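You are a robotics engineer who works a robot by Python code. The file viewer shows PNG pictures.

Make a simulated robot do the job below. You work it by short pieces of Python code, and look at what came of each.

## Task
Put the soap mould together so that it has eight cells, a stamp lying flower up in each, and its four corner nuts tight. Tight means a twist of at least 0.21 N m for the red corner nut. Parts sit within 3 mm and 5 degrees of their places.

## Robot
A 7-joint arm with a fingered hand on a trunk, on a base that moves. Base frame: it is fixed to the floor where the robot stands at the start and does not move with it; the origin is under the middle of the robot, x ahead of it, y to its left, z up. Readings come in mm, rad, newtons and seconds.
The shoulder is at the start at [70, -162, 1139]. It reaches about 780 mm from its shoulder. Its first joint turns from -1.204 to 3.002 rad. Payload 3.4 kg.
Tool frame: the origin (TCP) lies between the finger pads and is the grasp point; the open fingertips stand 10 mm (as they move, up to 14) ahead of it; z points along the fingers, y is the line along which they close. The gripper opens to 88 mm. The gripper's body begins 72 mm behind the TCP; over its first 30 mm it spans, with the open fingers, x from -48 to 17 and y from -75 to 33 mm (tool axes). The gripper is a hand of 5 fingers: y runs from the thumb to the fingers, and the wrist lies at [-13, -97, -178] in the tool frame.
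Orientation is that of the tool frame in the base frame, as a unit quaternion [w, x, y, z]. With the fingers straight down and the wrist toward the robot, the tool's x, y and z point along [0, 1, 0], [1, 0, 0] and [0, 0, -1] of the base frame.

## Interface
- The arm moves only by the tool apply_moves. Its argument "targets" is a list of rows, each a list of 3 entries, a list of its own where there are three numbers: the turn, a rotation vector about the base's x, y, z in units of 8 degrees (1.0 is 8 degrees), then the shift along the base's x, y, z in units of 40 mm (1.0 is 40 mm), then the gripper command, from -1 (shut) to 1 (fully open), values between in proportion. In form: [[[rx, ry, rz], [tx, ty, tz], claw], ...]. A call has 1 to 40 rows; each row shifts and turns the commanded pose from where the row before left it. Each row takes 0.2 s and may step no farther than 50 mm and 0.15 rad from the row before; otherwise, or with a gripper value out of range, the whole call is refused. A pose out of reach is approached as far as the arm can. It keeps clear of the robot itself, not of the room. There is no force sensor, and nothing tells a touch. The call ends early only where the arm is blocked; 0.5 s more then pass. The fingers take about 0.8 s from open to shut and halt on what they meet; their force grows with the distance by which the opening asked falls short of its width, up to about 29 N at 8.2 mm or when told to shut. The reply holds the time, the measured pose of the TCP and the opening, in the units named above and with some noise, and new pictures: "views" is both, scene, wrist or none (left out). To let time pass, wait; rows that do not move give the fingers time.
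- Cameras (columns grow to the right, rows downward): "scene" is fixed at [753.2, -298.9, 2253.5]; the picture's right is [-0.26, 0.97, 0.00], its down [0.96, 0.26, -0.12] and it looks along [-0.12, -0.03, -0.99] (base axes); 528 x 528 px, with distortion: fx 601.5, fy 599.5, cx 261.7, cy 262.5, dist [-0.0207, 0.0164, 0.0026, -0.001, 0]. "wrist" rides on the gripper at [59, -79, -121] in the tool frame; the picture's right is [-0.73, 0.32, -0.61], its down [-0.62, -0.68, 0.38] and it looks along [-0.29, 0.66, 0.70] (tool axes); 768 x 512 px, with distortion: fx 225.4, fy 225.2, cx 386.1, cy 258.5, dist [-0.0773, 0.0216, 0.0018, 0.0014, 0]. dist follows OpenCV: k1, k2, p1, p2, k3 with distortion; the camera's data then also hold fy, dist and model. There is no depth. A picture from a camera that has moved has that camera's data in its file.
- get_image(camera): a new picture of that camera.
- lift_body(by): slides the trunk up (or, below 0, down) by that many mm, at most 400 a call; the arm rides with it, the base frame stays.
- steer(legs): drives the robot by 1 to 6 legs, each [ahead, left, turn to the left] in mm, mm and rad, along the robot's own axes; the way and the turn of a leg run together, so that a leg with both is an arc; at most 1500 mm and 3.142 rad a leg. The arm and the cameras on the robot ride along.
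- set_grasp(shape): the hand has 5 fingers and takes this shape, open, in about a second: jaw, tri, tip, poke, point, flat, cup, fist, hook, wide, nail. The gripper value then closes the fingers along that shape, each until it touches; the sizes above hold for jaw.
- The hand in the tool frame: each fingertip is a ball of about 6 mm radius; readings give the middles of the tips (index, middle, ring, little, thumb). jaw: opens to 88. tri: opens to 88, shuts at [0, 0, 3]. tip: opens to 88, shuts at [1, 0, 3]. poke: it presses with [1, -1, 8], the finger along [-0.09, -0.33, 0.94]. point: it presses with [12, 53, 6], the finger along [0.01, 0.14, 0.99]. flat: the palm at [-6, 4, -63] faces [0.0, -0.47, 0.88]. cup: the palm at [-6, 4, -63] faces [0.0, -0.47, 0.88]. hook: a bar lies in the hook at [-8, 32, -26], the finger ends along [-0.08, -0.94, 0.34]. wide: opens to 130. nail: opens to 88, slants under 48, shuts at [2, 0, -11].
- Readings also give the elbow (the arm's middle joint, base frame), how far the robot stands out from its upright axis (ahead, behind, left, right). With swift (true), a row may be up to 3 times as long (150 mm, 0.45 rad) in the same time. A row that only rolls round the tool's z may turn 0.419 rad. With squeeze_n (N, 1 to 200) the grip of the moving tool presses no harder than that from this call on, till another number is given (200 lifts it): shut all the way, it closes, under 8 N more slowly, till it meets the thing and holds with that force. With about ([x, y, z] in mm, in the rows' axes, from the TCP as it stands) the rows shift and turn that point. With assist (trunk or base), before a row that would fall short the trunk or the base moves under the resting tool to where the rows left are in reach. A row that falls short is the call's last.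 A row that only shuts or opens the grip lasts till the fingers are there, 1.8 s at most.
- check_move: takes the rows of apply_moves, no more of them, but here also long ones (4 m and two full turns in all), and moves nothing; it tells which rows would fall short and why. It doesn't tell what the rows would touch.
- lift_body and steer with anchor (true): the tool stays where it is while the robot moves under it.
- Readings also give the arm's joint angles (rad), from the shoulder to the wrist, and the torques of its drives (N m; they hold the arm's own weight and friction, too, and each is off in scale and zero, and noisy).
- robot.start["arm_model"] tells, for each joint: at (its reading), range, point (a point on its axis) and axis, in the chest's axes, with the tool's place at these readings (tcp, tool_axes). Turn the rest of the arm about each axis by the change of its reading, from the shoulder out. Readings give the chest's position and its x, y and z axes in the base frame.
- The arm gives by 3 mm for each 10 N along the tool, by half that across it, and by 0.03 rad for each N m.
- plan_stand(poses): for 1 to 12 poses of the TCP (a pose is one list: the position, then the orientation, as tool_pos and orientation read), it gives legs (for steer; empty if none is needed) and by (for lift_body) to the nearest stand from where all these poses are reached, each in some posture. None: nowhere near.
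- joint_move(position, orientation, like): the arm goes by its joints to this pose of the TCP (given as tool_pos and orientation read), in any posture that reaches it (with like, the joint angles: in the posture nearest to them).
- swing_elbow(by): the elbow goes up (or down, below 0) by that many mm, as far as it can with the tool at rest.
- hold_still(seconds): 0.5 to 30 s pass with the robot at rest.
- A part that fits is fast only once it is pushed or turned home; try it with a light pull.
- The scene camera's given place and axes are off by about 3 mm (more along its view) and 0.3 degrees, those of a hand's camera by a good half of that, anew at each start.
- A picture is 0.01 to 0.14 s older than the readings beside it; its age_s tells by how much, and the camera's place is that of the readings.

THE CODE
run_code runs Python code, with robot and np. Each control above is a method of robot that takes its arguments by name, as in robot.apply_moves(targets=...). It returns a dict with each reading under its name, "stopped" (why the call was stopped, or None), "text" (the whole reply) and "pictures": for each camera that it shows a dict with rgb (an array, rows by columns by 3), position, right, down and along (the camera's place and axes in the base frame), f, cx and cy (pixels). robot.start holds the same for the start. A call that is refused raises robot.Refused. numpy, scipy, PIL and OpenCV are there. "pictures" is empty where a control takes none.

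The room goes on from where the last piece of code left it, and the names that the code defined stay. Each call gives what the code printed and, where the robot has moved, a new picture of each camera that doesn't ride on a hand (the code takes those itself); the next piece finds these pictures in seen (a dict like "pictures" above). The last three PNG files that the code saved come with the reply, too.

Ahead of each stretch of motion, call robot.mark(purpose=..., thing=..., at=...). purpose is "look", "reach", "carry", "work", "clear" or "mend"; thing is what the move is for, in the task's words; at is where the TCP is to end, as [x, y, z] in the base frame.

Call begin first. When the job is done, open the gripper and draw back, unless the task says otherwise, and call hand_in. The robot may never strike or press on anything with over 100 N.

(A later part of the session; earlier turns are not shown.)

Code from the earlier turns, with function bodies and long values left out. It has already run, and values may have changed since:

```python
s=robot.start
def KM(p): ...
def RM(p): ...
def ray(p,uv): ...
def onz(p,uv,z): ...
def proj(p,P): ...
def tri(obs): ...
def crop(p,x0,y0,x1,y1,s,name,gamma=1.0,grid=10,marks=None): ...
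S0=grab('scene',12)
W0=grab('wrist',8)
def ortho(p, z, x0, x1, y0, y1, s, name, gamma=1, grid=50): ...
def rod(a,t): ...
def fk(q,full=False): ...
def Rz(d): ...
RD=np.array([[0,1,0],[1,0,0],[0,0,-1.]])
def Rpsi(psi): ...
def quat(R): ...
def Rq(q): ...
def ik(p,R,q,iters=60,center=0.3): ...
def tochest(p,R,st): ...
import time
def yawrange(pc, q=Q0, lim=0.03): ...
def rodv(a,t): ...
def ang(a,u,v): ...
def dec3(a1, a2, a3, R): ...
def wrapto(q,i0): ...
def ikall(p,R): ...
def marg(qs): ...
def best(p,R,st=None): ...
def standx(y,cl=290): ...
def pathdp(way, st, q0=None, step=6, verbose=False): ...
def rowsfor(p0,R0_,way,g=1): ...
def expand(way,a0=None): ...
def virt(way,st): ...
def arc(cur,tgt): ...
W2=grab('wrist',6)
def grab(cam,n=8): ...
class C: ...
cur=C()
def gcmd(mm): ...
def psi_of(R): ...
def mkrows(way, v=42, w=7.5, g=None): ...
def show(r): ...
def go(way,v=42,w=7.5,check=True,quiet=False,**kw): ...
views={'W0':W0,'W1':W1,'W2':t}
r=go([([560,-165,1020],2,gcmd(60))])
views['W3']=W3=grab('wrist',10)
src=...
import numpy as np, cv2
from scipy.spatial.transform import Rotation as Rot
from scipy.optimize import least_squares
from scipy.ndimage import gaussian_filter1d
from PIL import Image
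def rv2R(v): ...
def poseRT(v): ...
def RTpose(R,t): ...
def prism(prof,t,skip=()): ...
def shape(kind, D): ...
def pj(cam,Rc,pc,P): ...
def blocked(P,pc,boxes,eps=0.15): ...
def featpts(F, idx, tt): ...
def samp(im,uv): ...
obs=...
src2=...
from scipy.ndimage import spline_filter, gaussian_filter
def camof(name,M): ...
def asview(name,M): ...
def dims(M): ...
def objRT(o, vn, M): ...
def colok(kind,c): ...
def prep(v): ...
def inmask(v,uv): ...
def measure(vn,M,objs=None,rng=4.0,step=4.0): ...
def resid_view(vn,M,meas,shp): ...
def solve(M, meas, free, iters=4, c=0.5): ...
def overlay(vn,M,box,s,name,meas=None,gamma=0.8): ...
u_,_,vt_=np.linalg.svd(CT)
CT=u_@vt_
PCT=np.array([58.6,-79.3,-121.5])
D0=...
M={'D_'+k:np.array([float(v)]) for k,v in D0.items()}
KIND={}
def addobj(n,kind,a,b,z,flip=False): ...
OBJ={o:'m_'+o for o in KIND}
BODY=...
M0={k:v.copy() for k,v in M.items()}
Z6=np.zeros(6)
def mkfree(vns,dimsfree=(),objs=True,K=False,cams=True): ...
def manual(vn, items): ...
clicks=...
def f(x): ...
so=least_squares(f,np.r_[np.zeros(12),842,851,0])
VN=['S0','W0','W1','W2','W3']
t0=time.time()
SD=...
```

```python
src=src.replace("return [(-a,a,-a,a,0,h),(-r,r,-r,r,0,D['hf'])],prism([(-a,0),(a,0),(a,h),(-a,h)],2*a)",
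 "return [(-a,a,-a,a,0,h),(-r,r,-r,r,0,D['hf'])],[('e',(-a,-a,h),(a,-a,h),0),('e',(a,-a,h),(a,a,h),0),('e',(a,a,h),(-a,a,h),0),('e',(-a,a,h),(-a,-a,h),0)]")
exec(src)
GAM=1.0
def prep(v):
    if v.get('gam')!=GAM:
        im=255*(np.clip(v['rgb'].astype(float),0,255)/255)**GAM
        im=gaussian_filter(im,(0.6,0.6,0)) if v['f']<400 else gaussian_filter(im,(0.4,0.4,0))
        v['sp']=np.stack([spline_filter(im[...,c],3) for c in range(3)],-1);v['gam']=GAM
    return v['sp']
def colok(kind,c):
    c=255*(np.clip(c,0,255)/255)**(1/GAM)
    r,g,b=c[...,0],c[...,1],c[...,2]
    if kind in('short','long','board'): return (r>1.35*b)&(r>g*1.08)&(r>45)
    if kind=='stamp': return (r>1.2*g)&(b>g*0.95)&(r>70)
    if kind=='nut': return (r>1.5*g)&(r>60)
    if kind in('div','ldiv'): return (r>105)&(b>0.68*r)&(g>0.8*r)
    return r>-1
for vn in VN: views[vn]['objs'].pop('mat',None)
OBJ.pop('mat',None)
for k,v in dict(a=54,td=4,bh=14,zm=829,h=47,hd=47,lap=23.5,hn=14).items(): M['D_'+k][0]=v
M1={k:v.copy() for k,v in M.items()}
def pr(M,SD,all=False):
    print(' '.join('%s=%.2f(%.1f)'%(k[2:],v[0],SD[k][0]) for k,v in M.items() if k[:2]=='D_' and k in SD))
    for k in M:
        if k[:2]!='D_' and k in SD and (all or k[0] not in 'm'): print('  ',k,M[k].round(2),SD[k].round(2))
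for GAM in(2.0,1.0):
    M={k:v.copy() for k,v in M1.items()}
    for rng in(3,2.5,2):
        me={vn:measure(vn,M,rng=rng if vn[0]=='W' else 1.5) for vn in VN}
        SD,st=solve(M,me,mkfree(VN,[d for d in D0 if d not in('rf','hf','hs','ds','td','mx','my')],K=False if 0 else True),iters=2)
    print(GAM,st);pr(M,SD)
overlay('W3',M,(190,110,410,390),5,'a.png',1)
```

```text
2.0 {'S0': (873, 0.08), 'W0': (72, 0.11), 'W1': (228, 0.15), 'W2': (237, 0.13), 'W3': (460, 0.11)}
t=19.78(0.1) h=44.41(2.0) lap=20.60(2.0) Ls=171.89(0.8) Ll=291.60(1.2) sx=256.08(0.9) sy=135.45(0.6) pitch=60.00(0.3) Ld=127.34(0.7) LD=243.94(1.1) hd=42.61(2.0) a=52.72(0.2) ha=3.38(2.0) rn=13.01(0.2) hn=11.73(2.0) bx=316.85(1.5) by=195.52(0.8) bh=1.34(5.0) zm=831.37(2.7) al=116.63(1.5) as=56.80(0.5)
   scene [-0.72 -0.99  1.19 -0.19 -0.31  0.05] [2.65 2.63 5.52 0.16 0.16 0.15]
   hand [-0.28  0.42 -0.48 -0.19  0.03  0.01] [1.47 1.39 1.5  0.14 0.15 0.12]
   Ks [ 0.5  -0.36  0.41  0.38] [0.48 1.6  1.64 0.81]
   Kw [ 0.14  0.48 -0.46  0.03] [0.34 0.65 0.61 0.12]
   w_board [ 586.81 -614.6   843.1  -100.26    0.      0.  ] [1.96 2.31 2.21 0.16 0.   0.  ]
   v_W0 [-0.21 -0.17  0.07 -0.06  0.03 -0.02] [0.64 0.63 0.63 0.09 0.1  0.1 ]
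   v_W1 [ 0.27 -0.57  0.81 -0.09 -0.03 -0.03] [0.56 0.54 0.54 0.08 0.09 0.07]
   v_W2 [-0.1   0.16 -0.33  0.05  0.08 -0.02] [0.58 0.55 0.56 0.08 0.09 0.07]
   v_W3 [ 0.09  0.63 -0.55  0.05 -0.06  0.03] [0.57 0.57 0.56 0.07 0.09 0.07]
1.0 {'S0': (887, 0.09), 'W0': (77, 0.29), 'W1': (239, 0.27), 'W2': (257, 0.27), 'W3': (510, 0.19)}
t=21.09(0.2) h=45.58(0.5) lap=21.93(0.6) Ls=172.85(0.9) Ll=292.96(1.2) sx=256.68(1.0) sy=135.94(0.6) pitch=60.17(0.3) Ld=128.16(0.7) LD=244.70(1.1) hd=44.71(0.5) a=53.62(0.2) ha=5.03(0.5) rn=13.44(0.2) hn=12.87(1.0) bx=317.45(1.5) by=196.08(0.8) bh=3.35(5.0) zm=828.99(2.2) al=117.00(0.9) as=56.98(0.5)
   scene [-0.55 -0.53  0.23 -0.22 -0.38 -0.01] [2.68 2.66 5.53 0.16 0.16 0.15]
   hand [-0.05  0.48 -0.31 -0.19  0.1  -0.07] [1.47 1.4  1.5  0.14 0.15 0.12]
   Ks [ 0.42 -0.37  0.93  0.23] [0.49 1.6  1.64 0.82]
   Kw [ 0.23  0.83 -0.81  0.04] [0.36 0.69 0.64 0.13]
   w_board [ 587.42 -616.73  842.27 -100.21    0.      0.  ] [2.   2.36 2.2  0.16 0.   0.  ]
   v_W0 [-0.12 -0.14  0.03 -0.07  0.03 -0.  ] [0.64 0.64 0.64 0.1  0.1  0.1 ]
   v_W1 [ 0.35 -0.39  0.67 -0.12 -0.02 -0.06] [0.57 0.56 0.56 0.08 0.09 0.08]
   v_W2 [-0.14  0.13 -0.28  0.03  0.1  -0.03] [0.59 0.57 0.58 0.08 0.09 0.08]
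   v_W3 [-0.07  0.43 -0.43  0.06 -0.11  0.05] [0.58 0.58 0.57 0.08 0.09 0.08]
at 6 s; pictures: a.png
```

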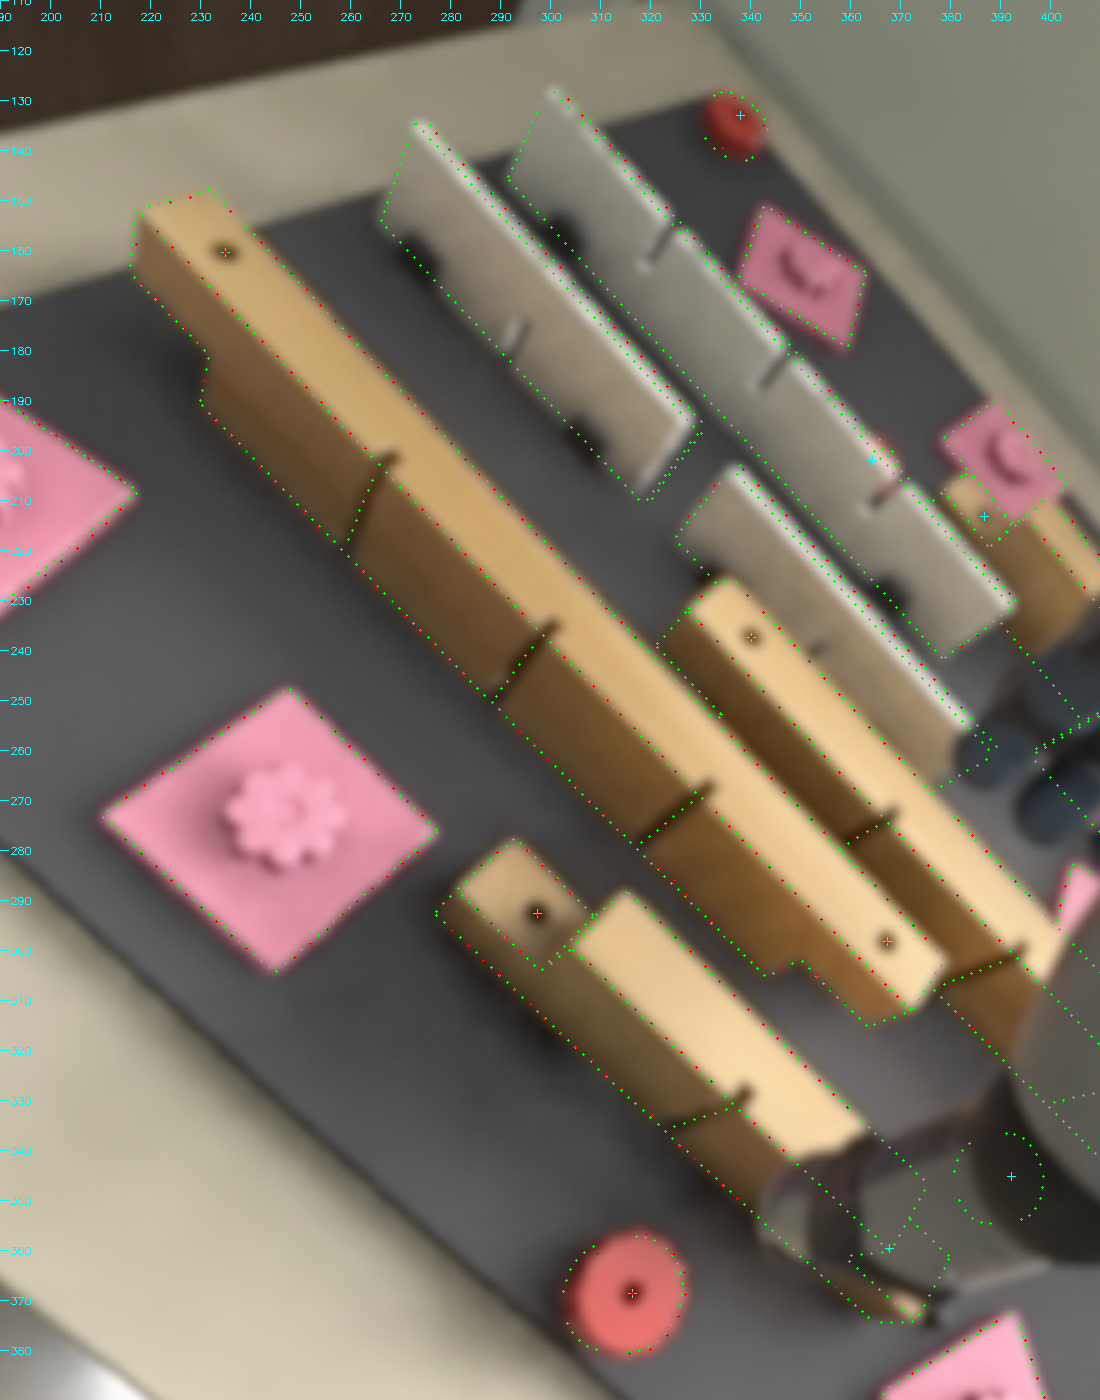

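```python
GAM=2.2
src2=src2.replace("if sc_[a]<(6 if f[0] in'ecp' else 7): continue","kk=1/(GAM*(max(I[a].max(),2)/255)**(1-1/GAM))\n            if sc_[a]*kk<(5 if f[0] in'ecp' else 6): continue")
src2=src2.replace("w=min(1,sc_[a]/15)","w=min(1,sc_[a]*kk/15)").replace("I[a,0]<110","I[a,0]<40").replace("co[0]<70","co[0]<18").replace(">0.13*co[0]",">0.25*co[0]").replace("-0.12,0,None)","-0.15,0,None)")
_prep,_colok=prep,colok
exec(src2);prep,colok=_prep,_colok
pA=M['m_A'].copy()
r=go([([pA[0]-0.3,pA[1]+0.5,912],pA[3]+90,gcmd(44))],v=35)
def addview(vn,cam='wrist',objs=None,n=8):
    v=grab(cam,n);v['objs']=dict(OBJ if objs is None else objs);v['tool']=(np.array(cur.r['tool_pos']),Rq(cur.r['orientation']));v['cmd']=(cur.p.copy(),cur.R.copy());v['tips']=np.array(cur.r['fingertips'])
    views[vn]=v
    if cam=='wrist': v['mask']=[BODY];M['v_'+vn]=np.zeros(6)
    return v
addview('W4');print(r['fingertips'])
VN.append('W4')
M['D_bh'][0]=14
for rng in(3,2,2):
    me={vn:measure(vn,M,rng=rng if vn[0]=='W' else 1.5) for vn in VN}
    SD,st=solve(M,me,mkfree(VN,[d for d in D0 if d not in('rf','hf','hs','ds','td','mx','my','bh')],K=True),iters=2)
print(st);pr(M,SD,1)
overlay('W4',M,(130,100,560,512),3.4,'a.png',1)
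```

```text
t 7.0 pos [591.2, -202.4, 911.1] d [-0.7 -0.5 -0.9] psi -7.2 dR [ 0.3 -0.   0.2] gap 42.9 stopped None
   q [1.977, 0.188, -2.402, 2.103, 1.093, -1.239, 2.578] tq [10.96, 0.47, 2.84, -1.67, -0.21, -0.36, 0.07]
[[4.3, 27.6, 2.7], [-8.2, 27.3, 2.6], [-23.3, 28.5, 0.0], [-36.3, 29.2, -10.5], [-0.1, -27.6, 3.0]]
{'S0': (882, 0.1), 'W0': (99, 0.13), 'W1': (285, 0.21), 'W2': (291, 0.21), 'W3': (557, 0.15), 'W4': (808, 0.11)}
t=19.56(0.1) h=46.43(0.3) lap=22.61(0.3) Ls=171.57(0.6) Ll=291.82(0.9) sx=256.03(0.7) sy=135.62(0.5) pitch=60.28(0.3) Ld=127.94(0.6) LD=244.48(1.0) hd=43.91(0.4) a=52.68(0.2) ha=5.21(0.4) rn=13.02(0.2) hn=13.57(0.6) bx=320.10(1.2) by=196.43(0.7) zm=829.65(1.8) al=116.70(0.5) as=56.73(0.5)
   scene [ 1.19 -0.93  2.05 -0.05 -0.56  0.06] [2.53 2.55 5.47 0.16 0.15 0.14]
   hand [ 0.15  0.6  -0.37 -0.23  0.01  0.04] [1.39 1.28 1.43 0.12 0.14 0.11]
   Ks [ 0.43 -2.04 -0.62 -1.29] [0.46 1.56 1.61 0.73]
   Kw [ 0.    0.41 -0.51 -0.06] [0.24 0.53 0.48 0.09]
   m_A [ 591.04 -201.77    0.    -97.49    0.      0.  ] [1.25 1.28 0.   0.16 0.   0.  ]
   m_B [ 838.77 -242.67    0.     80.38    0.      0.  ] [1.56 1.49 0.   0.2  0.   0.  ]
   m_L1 [662.13 -88.87   0.   -97.35   0.     0.  ] [1.3  1.33 0.   0.14 0.   0.  ]
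   m_L2 [ 681.74 -258.35    0.    -97.43    0.      0.  ] [1.33 1.34 0.   0.15 0.   0.  ]
   m_D1 [ 780.2  -316.27    0.    -97.35    0.      0.  ] [1.5  1.53 0.   0.28 0.   0.  ]
   m_D2 [ 740.71 -155.86    0.    -97.35    0.      0.  ] [1.38 1.39 0.   0.24 0.   0.  ]
   m_D3 [759.1  -14.     0.   -97.34   0.     0.  ] [1.44 1.52 0.   0.23 0.   0.  ]
   m_LD [811.14 -77.87   0.   -97.41   0.     0.  ] [1.49 1.51 0.   0.17 0.   0.  ]
   m_S1 [ 557.11 -332.39    0.    140.78    0.      0.  ] [1.31 1.37 0.   0.42 0.   0.  ]
   m_S2 [585.05 -71.65   0.    83.5    0.     0.  ] [1.29 1.3  0.   0.25 0.   0.  ]
   m_S3 [601.93  38.37   0.    96.03   0.     0.  ] [1.37 1.41 0.   0.28 0.   0.  ]
   m_S4 [ 730.53 -316.23    0.     96.21    0.      0.  ] [1.46 1.44 0.   0.66 0.   0.  ]
   m_S5 [ 855.15 -371.72    0.     78.15    0.      0.  ] [1.7  1.61 0.   0.67 0.   0.  ]
   m_S6 [ 890.96 -271.64    0.     88.64    0.      0.  ] [1.7  1.58 0.   0.68 0.   0.  ]
   m_S7 [ 912.08 -175.01    0.     80.88    0.      0.  ] [1.71 1.59 0.   0.71 0.   0.  ]
   m_S8 [905.62 -53.58   0.   109.59   0.     0.  ] [1.7  1.64 0.   0.65 0.   0.  ]
   m_N1 [ 538.8 -211.7    0.     0.     0.     0. ] [1.25 1.28 0.   0.   0.   0.  ]
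   m_N2 [ 627.27 -304.84    0.      0.      0.      0.  ] [1.35 1.37 0.   0.   0.   0.  ]
   m_N3 [ 836.57 -126.82    0.      0.      0.      0.  ] [1.57 1.52 0.   0.   0.   0.  ]
   m_N4 [946.19  15.88   0.     0.     0.     0.  ] [1.82 1.8  0.   0.   0.   0.  ]
   w_board [ 585.82 -616.11  840.37 -100.29    0.      0.  ] [1.67 1.89 1.87 0.15 0.   0.  ]
   v_W0 [-0.29 -0.04  0.12 -0.11  0.04 -0.02] [0.63 0.62 0.62 0.08 0.09 0.09]
   v_W1 [ 0.24 -0.41  0.75 -0.09  0.01 -0.05] [0.56 0.55 0.52 0.07 0.09 0.07]
   v_W2 [-0.05  0.   -0.5   0.08  0.11 -0.02] [0.57 0.56 0.55 0.08 0.09 0.07]
   v_W3 [-0.05  0.41 -0.69  0.06 -0.01  0.02] [0.43 0.43 0.41 0.07 0.08 0.06]
   v_W4 [ 0.22 -0.01  0.34 -0.01 -0.09  0.01] [0.51 0.51 0.52 0.07 0.07 0.07]
at 7 s; pictures: scene, a.png
```

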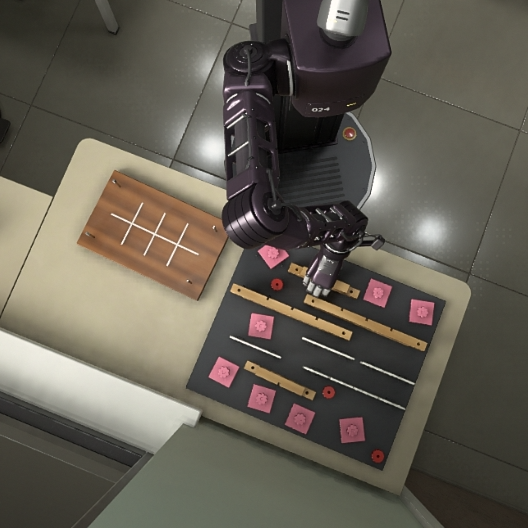

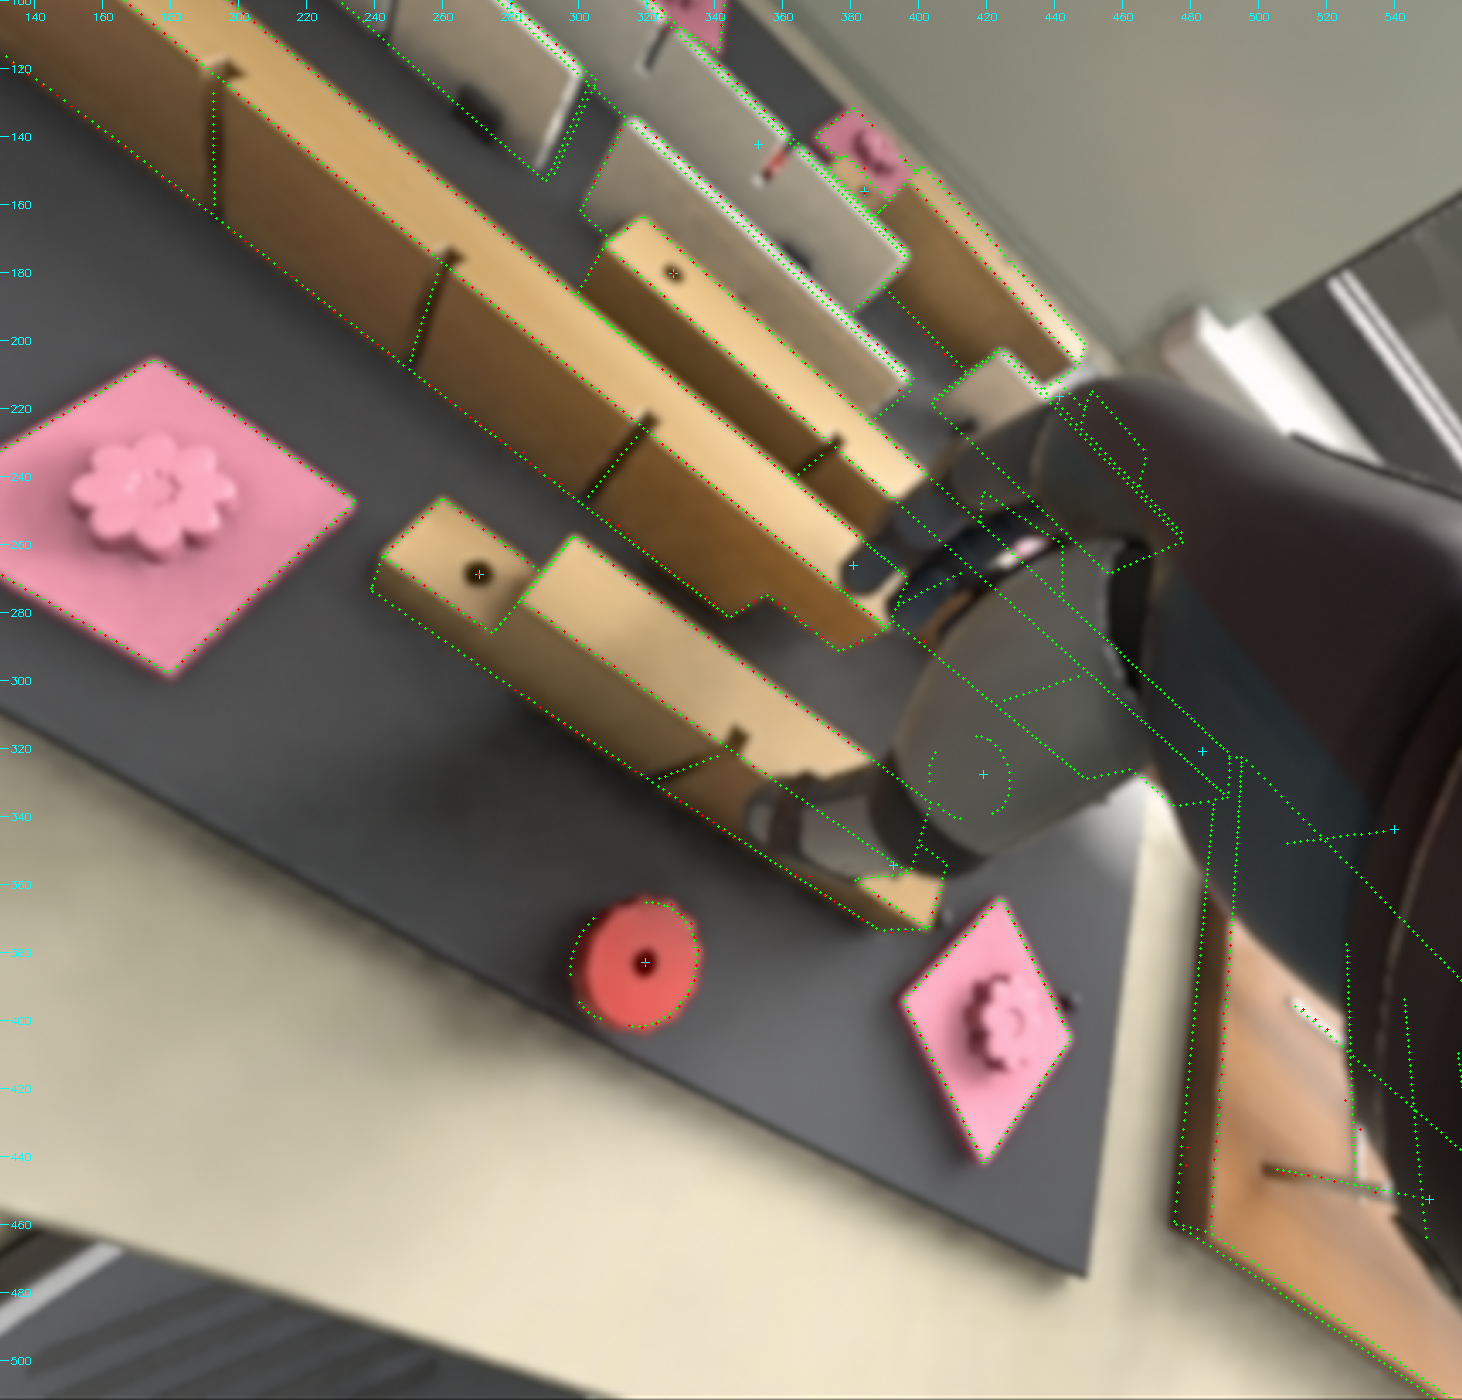

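```python
pA=M['m_A'].copy();psi=pA[3]+90
r=go([([pA[0],pA[1],875],psi,None,25),([pA[0],pA[1],860],psi,None,15)])
r=go([(cur.p,cur.R,-1)],squeeze_n=22);print(r['fingertips'])
o=dict(OBJ);o['A']='h_A'
# held pose is given in a frame at the TCP with x along tool y, z up
def inhand(key,vn):
    Rw,tw=poseRT(M[key]+np.array([0,0,M['D_zm'][0] if key[0]=='m' else 0,0,0,0]))
    Rh=cur.R@RD
    return RTpose(Rh.T@Rw,Rh.T@(tw-cur.p))
M['h_A']=inhand('m_A',None);print(M['h_A'])
addview('W5',objs=o)
robot.mark(purpose='carry',thing='first short wall of the soap mould',at=[608,-490,870])
r=go([(cur.p+[0,0,10],cur.R,None,10),(cur.p+[0,0,90],cur.R,None,30)]);print(r['fingertips'])
addview('W6',objs=o)
a=overlay('W5',M,(180,180,480,440),3,None);b=overlay('W6',M,(180,180,480,440),3,None)
Image.fromarray(np.hstack([a,b])).save('a.png')
```

```text
t 8.1 pos [590.8, -202.1, 860.9] d [-0.2 -0.3  0.9] psi -7.5 dR [ 0.2  0.2 -0.1] gap 43.3 stopped None
   q [1.791, 0.19, -2.4, 2.025, 0.963, -1.297, 2.613] tq [11.91, 0.58, 2.7, -0.77, -0.27, -0.34, 0.07]
t 9.6 pos [590.6, -201.8, 860.5] d [-0.4 -0.   0.5] psi -7.5 dR [ 0.2  0.2 -0.1] gap 11.4 stopped None
   q [1.789, 0.188, -2.4, 2.023, 0.962, -1.297, 2.615] tq [11.49, 0.48, 2.8, -0.91, -0.15, -0.28, 0.01]
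[[5.5, 10.5, 3.1], [-8.4, 9.9, 3.3], [-23.2, 8.7, 1.4], [-36.3, 9.2, -10.4], [0.1, -11.9, 2.3]]
[  0.           0.         -30.35221794 -90.           0.
   0.        ]
t 11.3 pos [590.4, -202.0, 949.9] d [-0.6 -0.2 -0.1] psi -7.5 dR [ 0.2  0.2 -0.1] gap 6.1 stopped None
   q [2.073, 0.218, -2.349, 2.14, 1.192, -1.257, 2.513] tq [10.68, 0.48, 2.95, -2.04, -0.27, -0.35, 0.04]
[[4.4, 9.6, 2.8], [-9.0, 9.0, 2.8], [-23.8, 7.4, -0.4], [-35.7, 6.0, -10.7], [-0.1, -11.8, 3.9]]
at 11 s; pictures: scene, a.png
```

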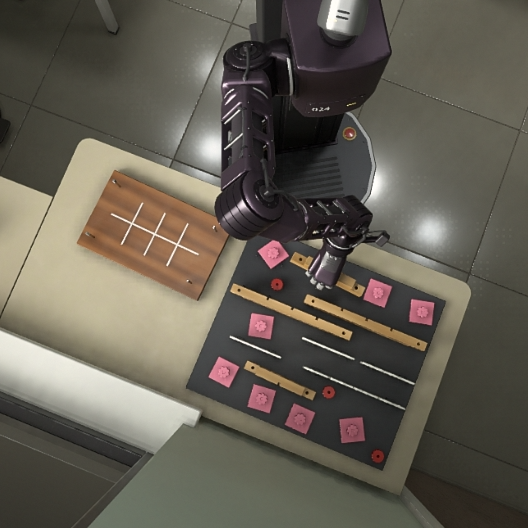

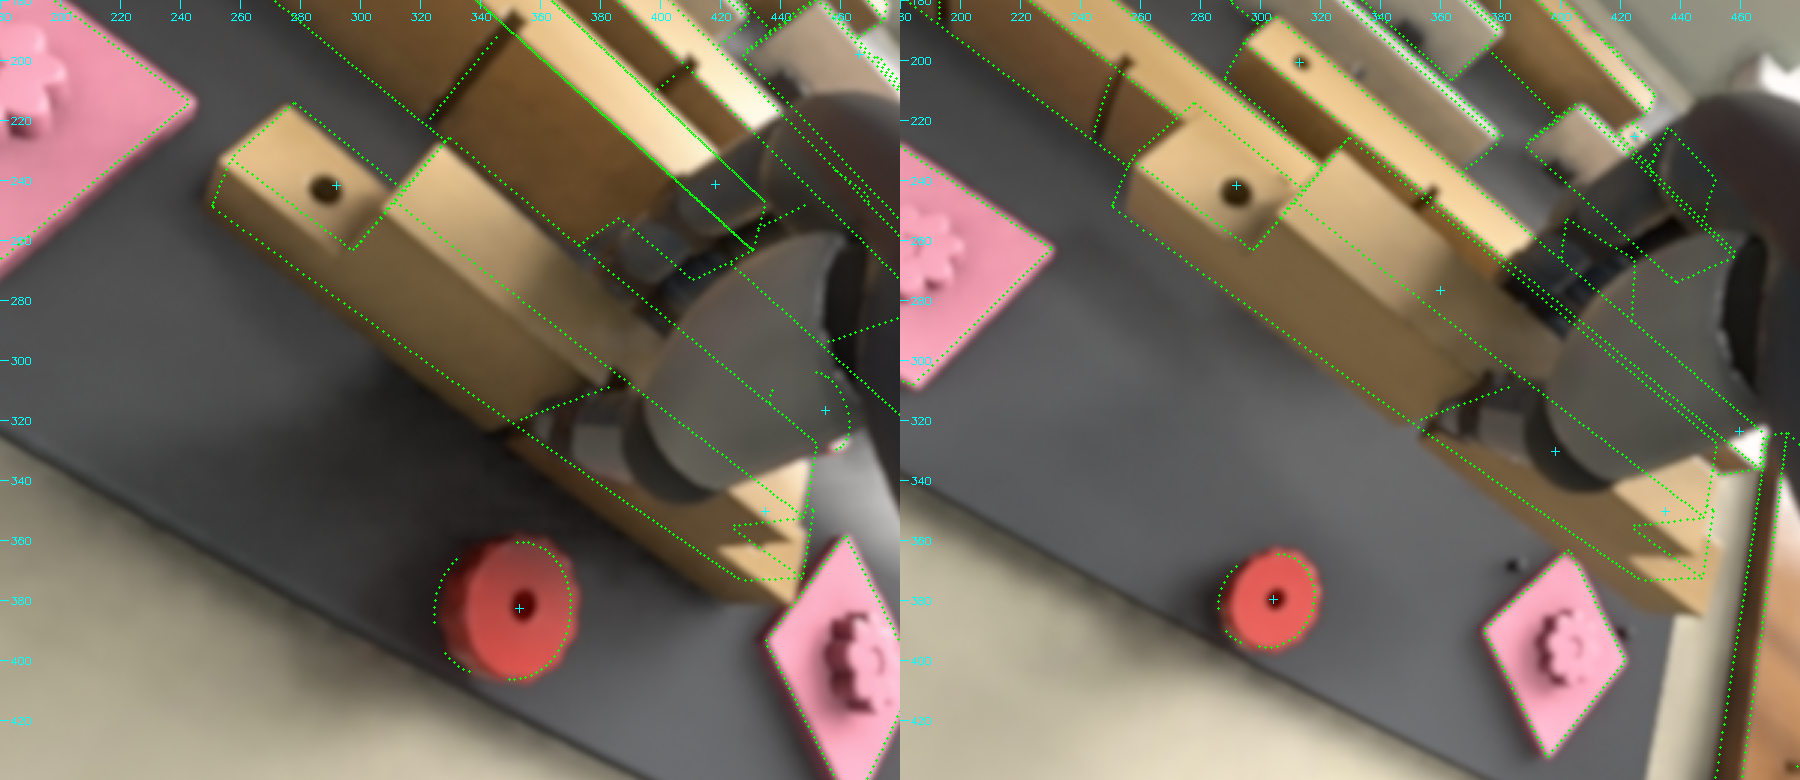

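```python
def addscene(vn,mate,objs):
    v=addview(vn,'scene',objs,n=4);v['mate']=mate;return v
addscene('S6','W6',o)
views['W5']['objs']=dict(o,A='w_A5');M['w_A5']=M['m_A']+np.array([0,0,M['D_zm'][0],0,0,0])
def fit(vns,keys,rngs=(6,4,2.5,2),only=None,sig=None,pv=True,verbose=True):
    fr={k:((sig or {}).get(k,[8,8,8,8,8,8]),M[k].copy()) for k in keys}
    for vn in vns:
        if pv and 'v_'+vn in M: fr['v_'+vn]=([.7,.7,.7,.12,.12,.12],Z6)
    for rng in rngs:
        me={vn:measure(vn,M,objs=only,rng=rng if views[vn]['f']<400 else max(1.2,rng/2.5)) for vn in vns}
        me={k:v for k,v in me.items() if v}
        SD,st=solve(M,me,fr,iters=3,c=max(0.4,rng/5))
    if verbose:
        print(st)
        for k in fr: print('  ',k,M[k].round(2),SD[k].round(2))
        for vn,m in me.items(): print('   ',vn,{o:len(a) for o,a in m.items() if views[vn]['objs'][o] in keys})
    return me
fit(['W5'],['w_A5'])
M['h_A'][:]=[-2,0,-30,-95,0,0]
fit(['W6','S6'],['h_A'],rngs=(8,6,4,3,2))
a=overlay('W6',M,(220,180,480,410),4,None,1);b=overlay('S6',M,(275,230,385,310),11.5,None,1)
Image.fromarray(np.hstack([a,b])).save('a.png')
R,t=poseRT(M['h_A']);print((np.array(cur.r['fingertips'])@RD.T-t)@R)
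crop(views['W6'],320,230,480,400,7,'b.png',0.6)
```

```text
{'W5': (825, 0.15)}
   w_A5 [ 5.8351e+02 -2.0113e+02  8.2979e+02 -9.9860e+01 -5.2000e-01 -9.0000e-02] [0.44 0.23 0.84 0.47 0.29 0.85]
   v_W5 [-1.    0.89 -0.13  0.05 -0.14  0.11] [0.06 0.06 0.05 0.02 0.03 0.02]
    W5 {'A': 102}
{'W6': (661, 0.15), 'S6': (848, 0.1)}
   h_A [ -2.41  -1.91 -31.11 -94.35   4.27  -3.24] [0.15 0.11 0.21 0.1  0.23 0.18]
   v_W6 [-0.49  0.84  0.04 -0.06 -0.07  0.07] [0.11 0.13 0.09 0.03 0.04 0.02]
    W6 {'A': 116}
    S6 {'A': 32}
[[-5.61432899 13.59048324 27.73454669]
 [ 7.77023946 13.98015691 26.94620556]
 [22.80693223 13.71651146 29.32703773]
 [35.34247355 13.96665573 38.94252687]
 [ 0.46971635 -7.44257342 27.85669303]]
at 11 s; pictures: b.png
```

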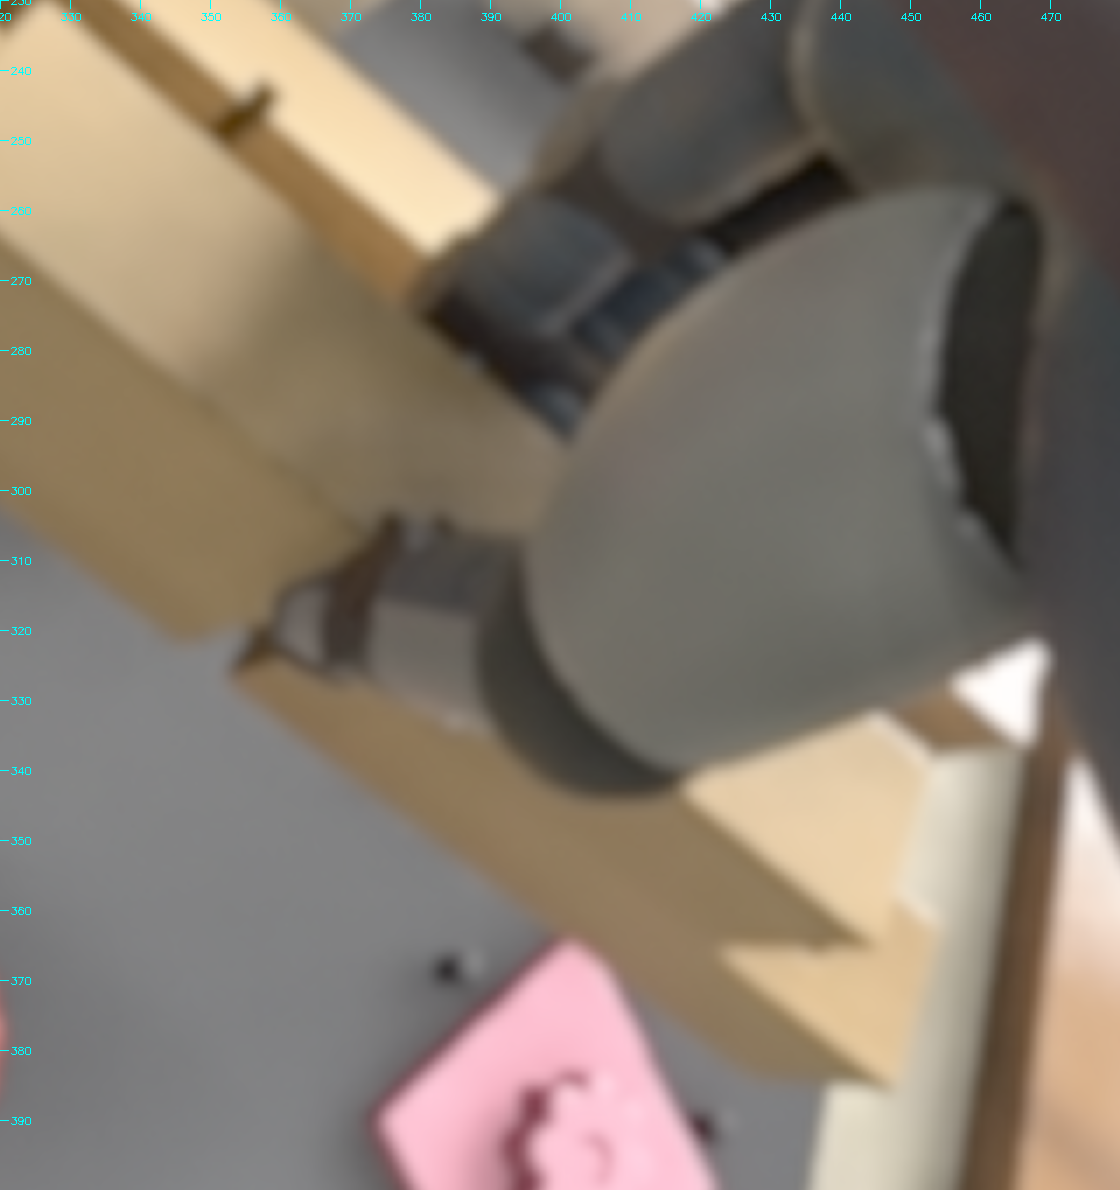

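```python
overlay('W6',M,(220,180,480,410),4,'a.png',1);overlay('S6',M,(275,230,385,310),10,'b.png',1);overlay('W5',M,(220,180,480,410),4,'c.png',1)
print(M['w_A5'],M['m_A'])
```

```text
[ 5.83510390e+02 -2.01131301e+02  8.29786003e+02 -9.98555237e+01
 -5.20339197e-01 -8.95373630e-02] [ 591.04207034 -201.77489277    0.          -97.48776007    0.
    0.        ]
at 11 s; pictures: a.png, b.png, c.png
```

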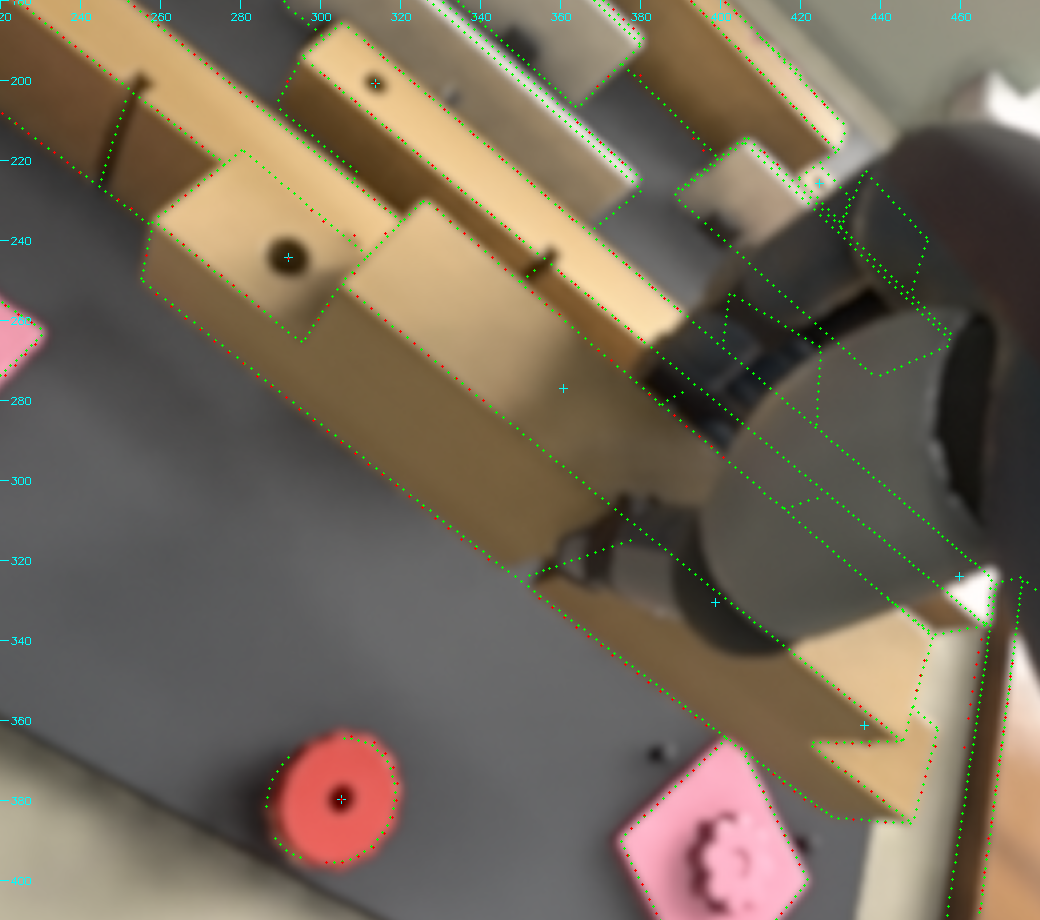

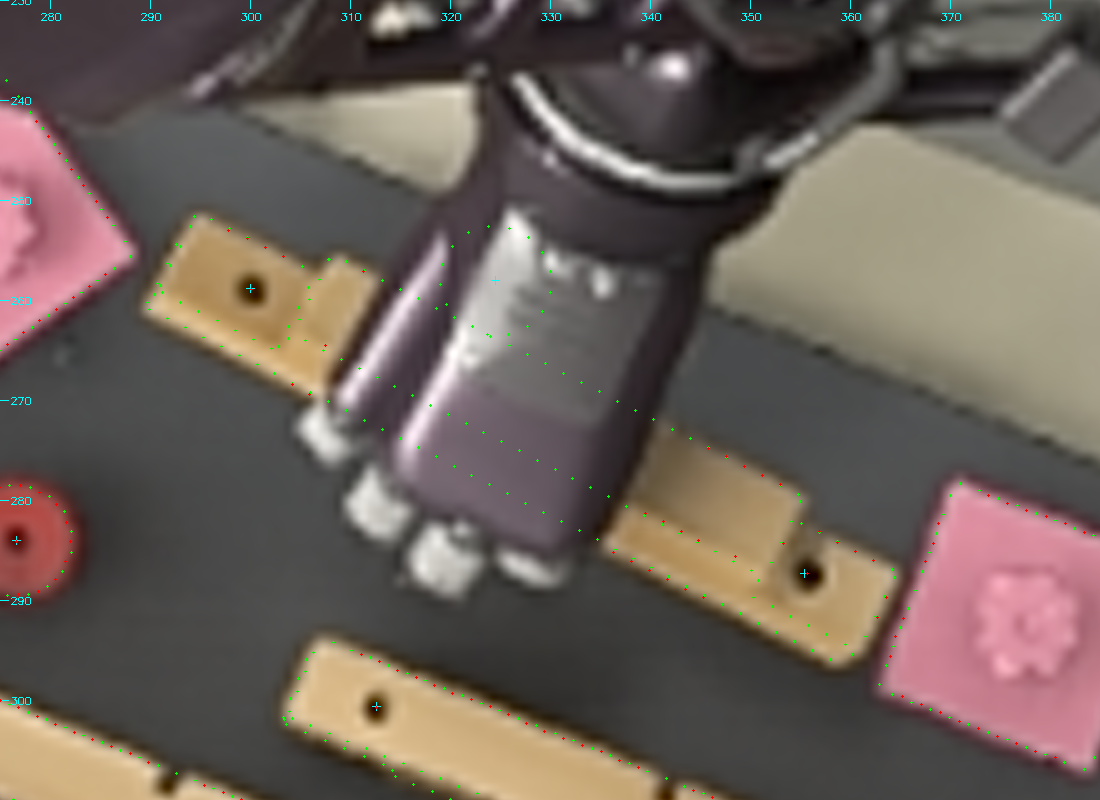

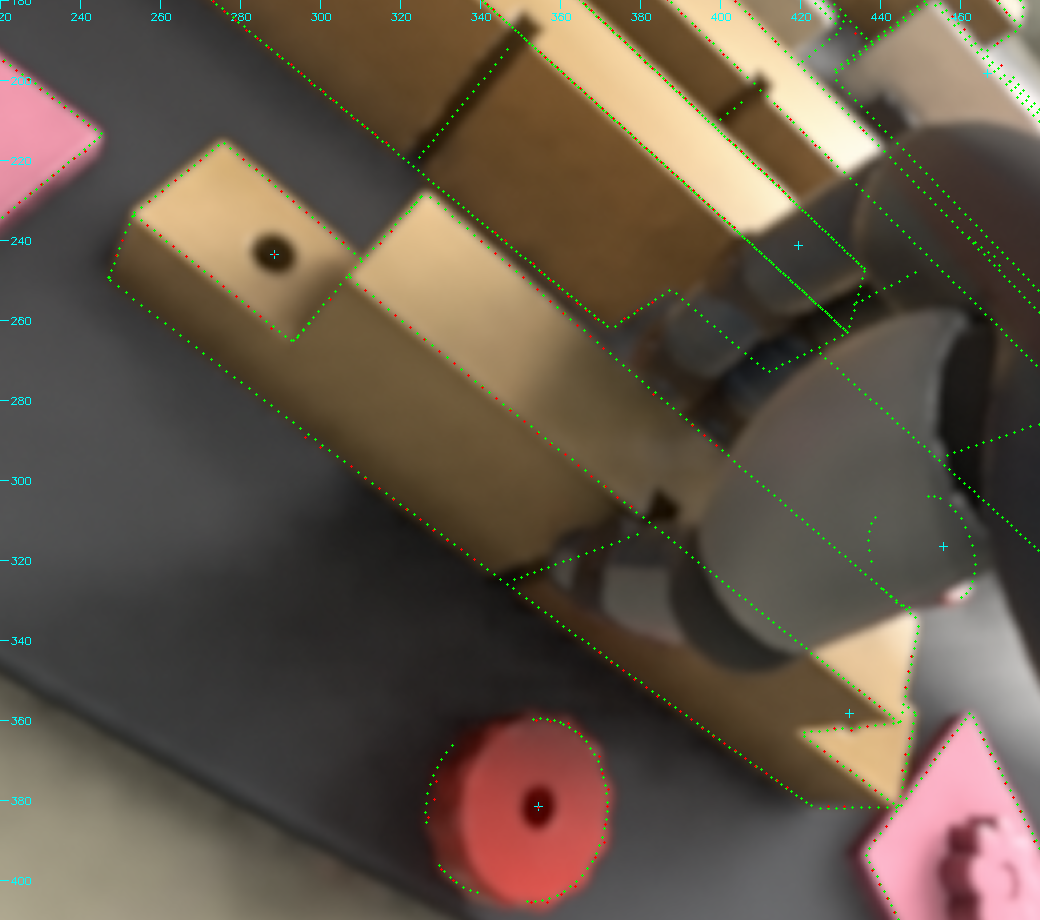

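```python
np.set_printoptions(suppress=True,linewidth=160)
def boardT(loc,key='w_board'):
    Rb,tb=poseRT(M[key]);R,t=poseRT(np.array(loc,float));return Rb@R,tb+Rb@t
def tcp_for(hkey,Rw,tw):
    R,t=poseRT(M[hkey]);Rh=Rw@R.T;return tw-Rh@t,Rh@RD
def tcp_seen(vn):
    cam,Rc,pc=camof(vn,M);Rt=Rc.T@CT;return pc-Rt@PCT,Rt
def rel(o,vn):
    R,t=objRT(o,vn,M);Rb,tb=objRT('board',vn,M);return RTpose(Rb.T@R,Rb.T@(t-tb))
p,R=tcp_for('h_A',*boardT([-128,0,85,90,0,0]));print(p,psi_of(R))
mid=(cur.p+p)/2+[30,0,15]
r=go([(mid,Rot.from_matrix([cur.R,R]).mean().as_matrix()),(p,R)],v=35,w=7)
print(r['fingertips'])
addview('W7',objs=o);addscene('S7','W7',o)
M['h_A6']=M['h_A'].copy()
for vn in('W6','S6'): views[vn]['objs']['A']='h_A6'
overlay('W7',M,(150,150,560,512),3.4,'a.png');overlay('S7',M,(120,170,280,310),8,'b.png')
```

```text
[ 609.17971608 -485.6129901   956.29421088] 84.18776938397323
t 15.2 pos [609.9, -486.3, 957.5] d [ 0.7 -0.7  1.2] psi 84.2 dR [ 0.1 -0.1 -0. ] gap 5.9 stopped None
   q [2.084, 1.676, -2.189, 2.002, 1.925, -1.1, -0.794] tq [3.41, -5.46, 4.82, -0.52, 0.51, 0.45, -0.02]
[[4.4, 9.6, 2.8], [-9.3, 8.7, 3.4], [-23.2, 8.6, 1.1], [-36.2, 6.0, -11.0], [0.1, -12.1, 1.9]]
at 15 s; pictures: scene, a.png, b.png
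```

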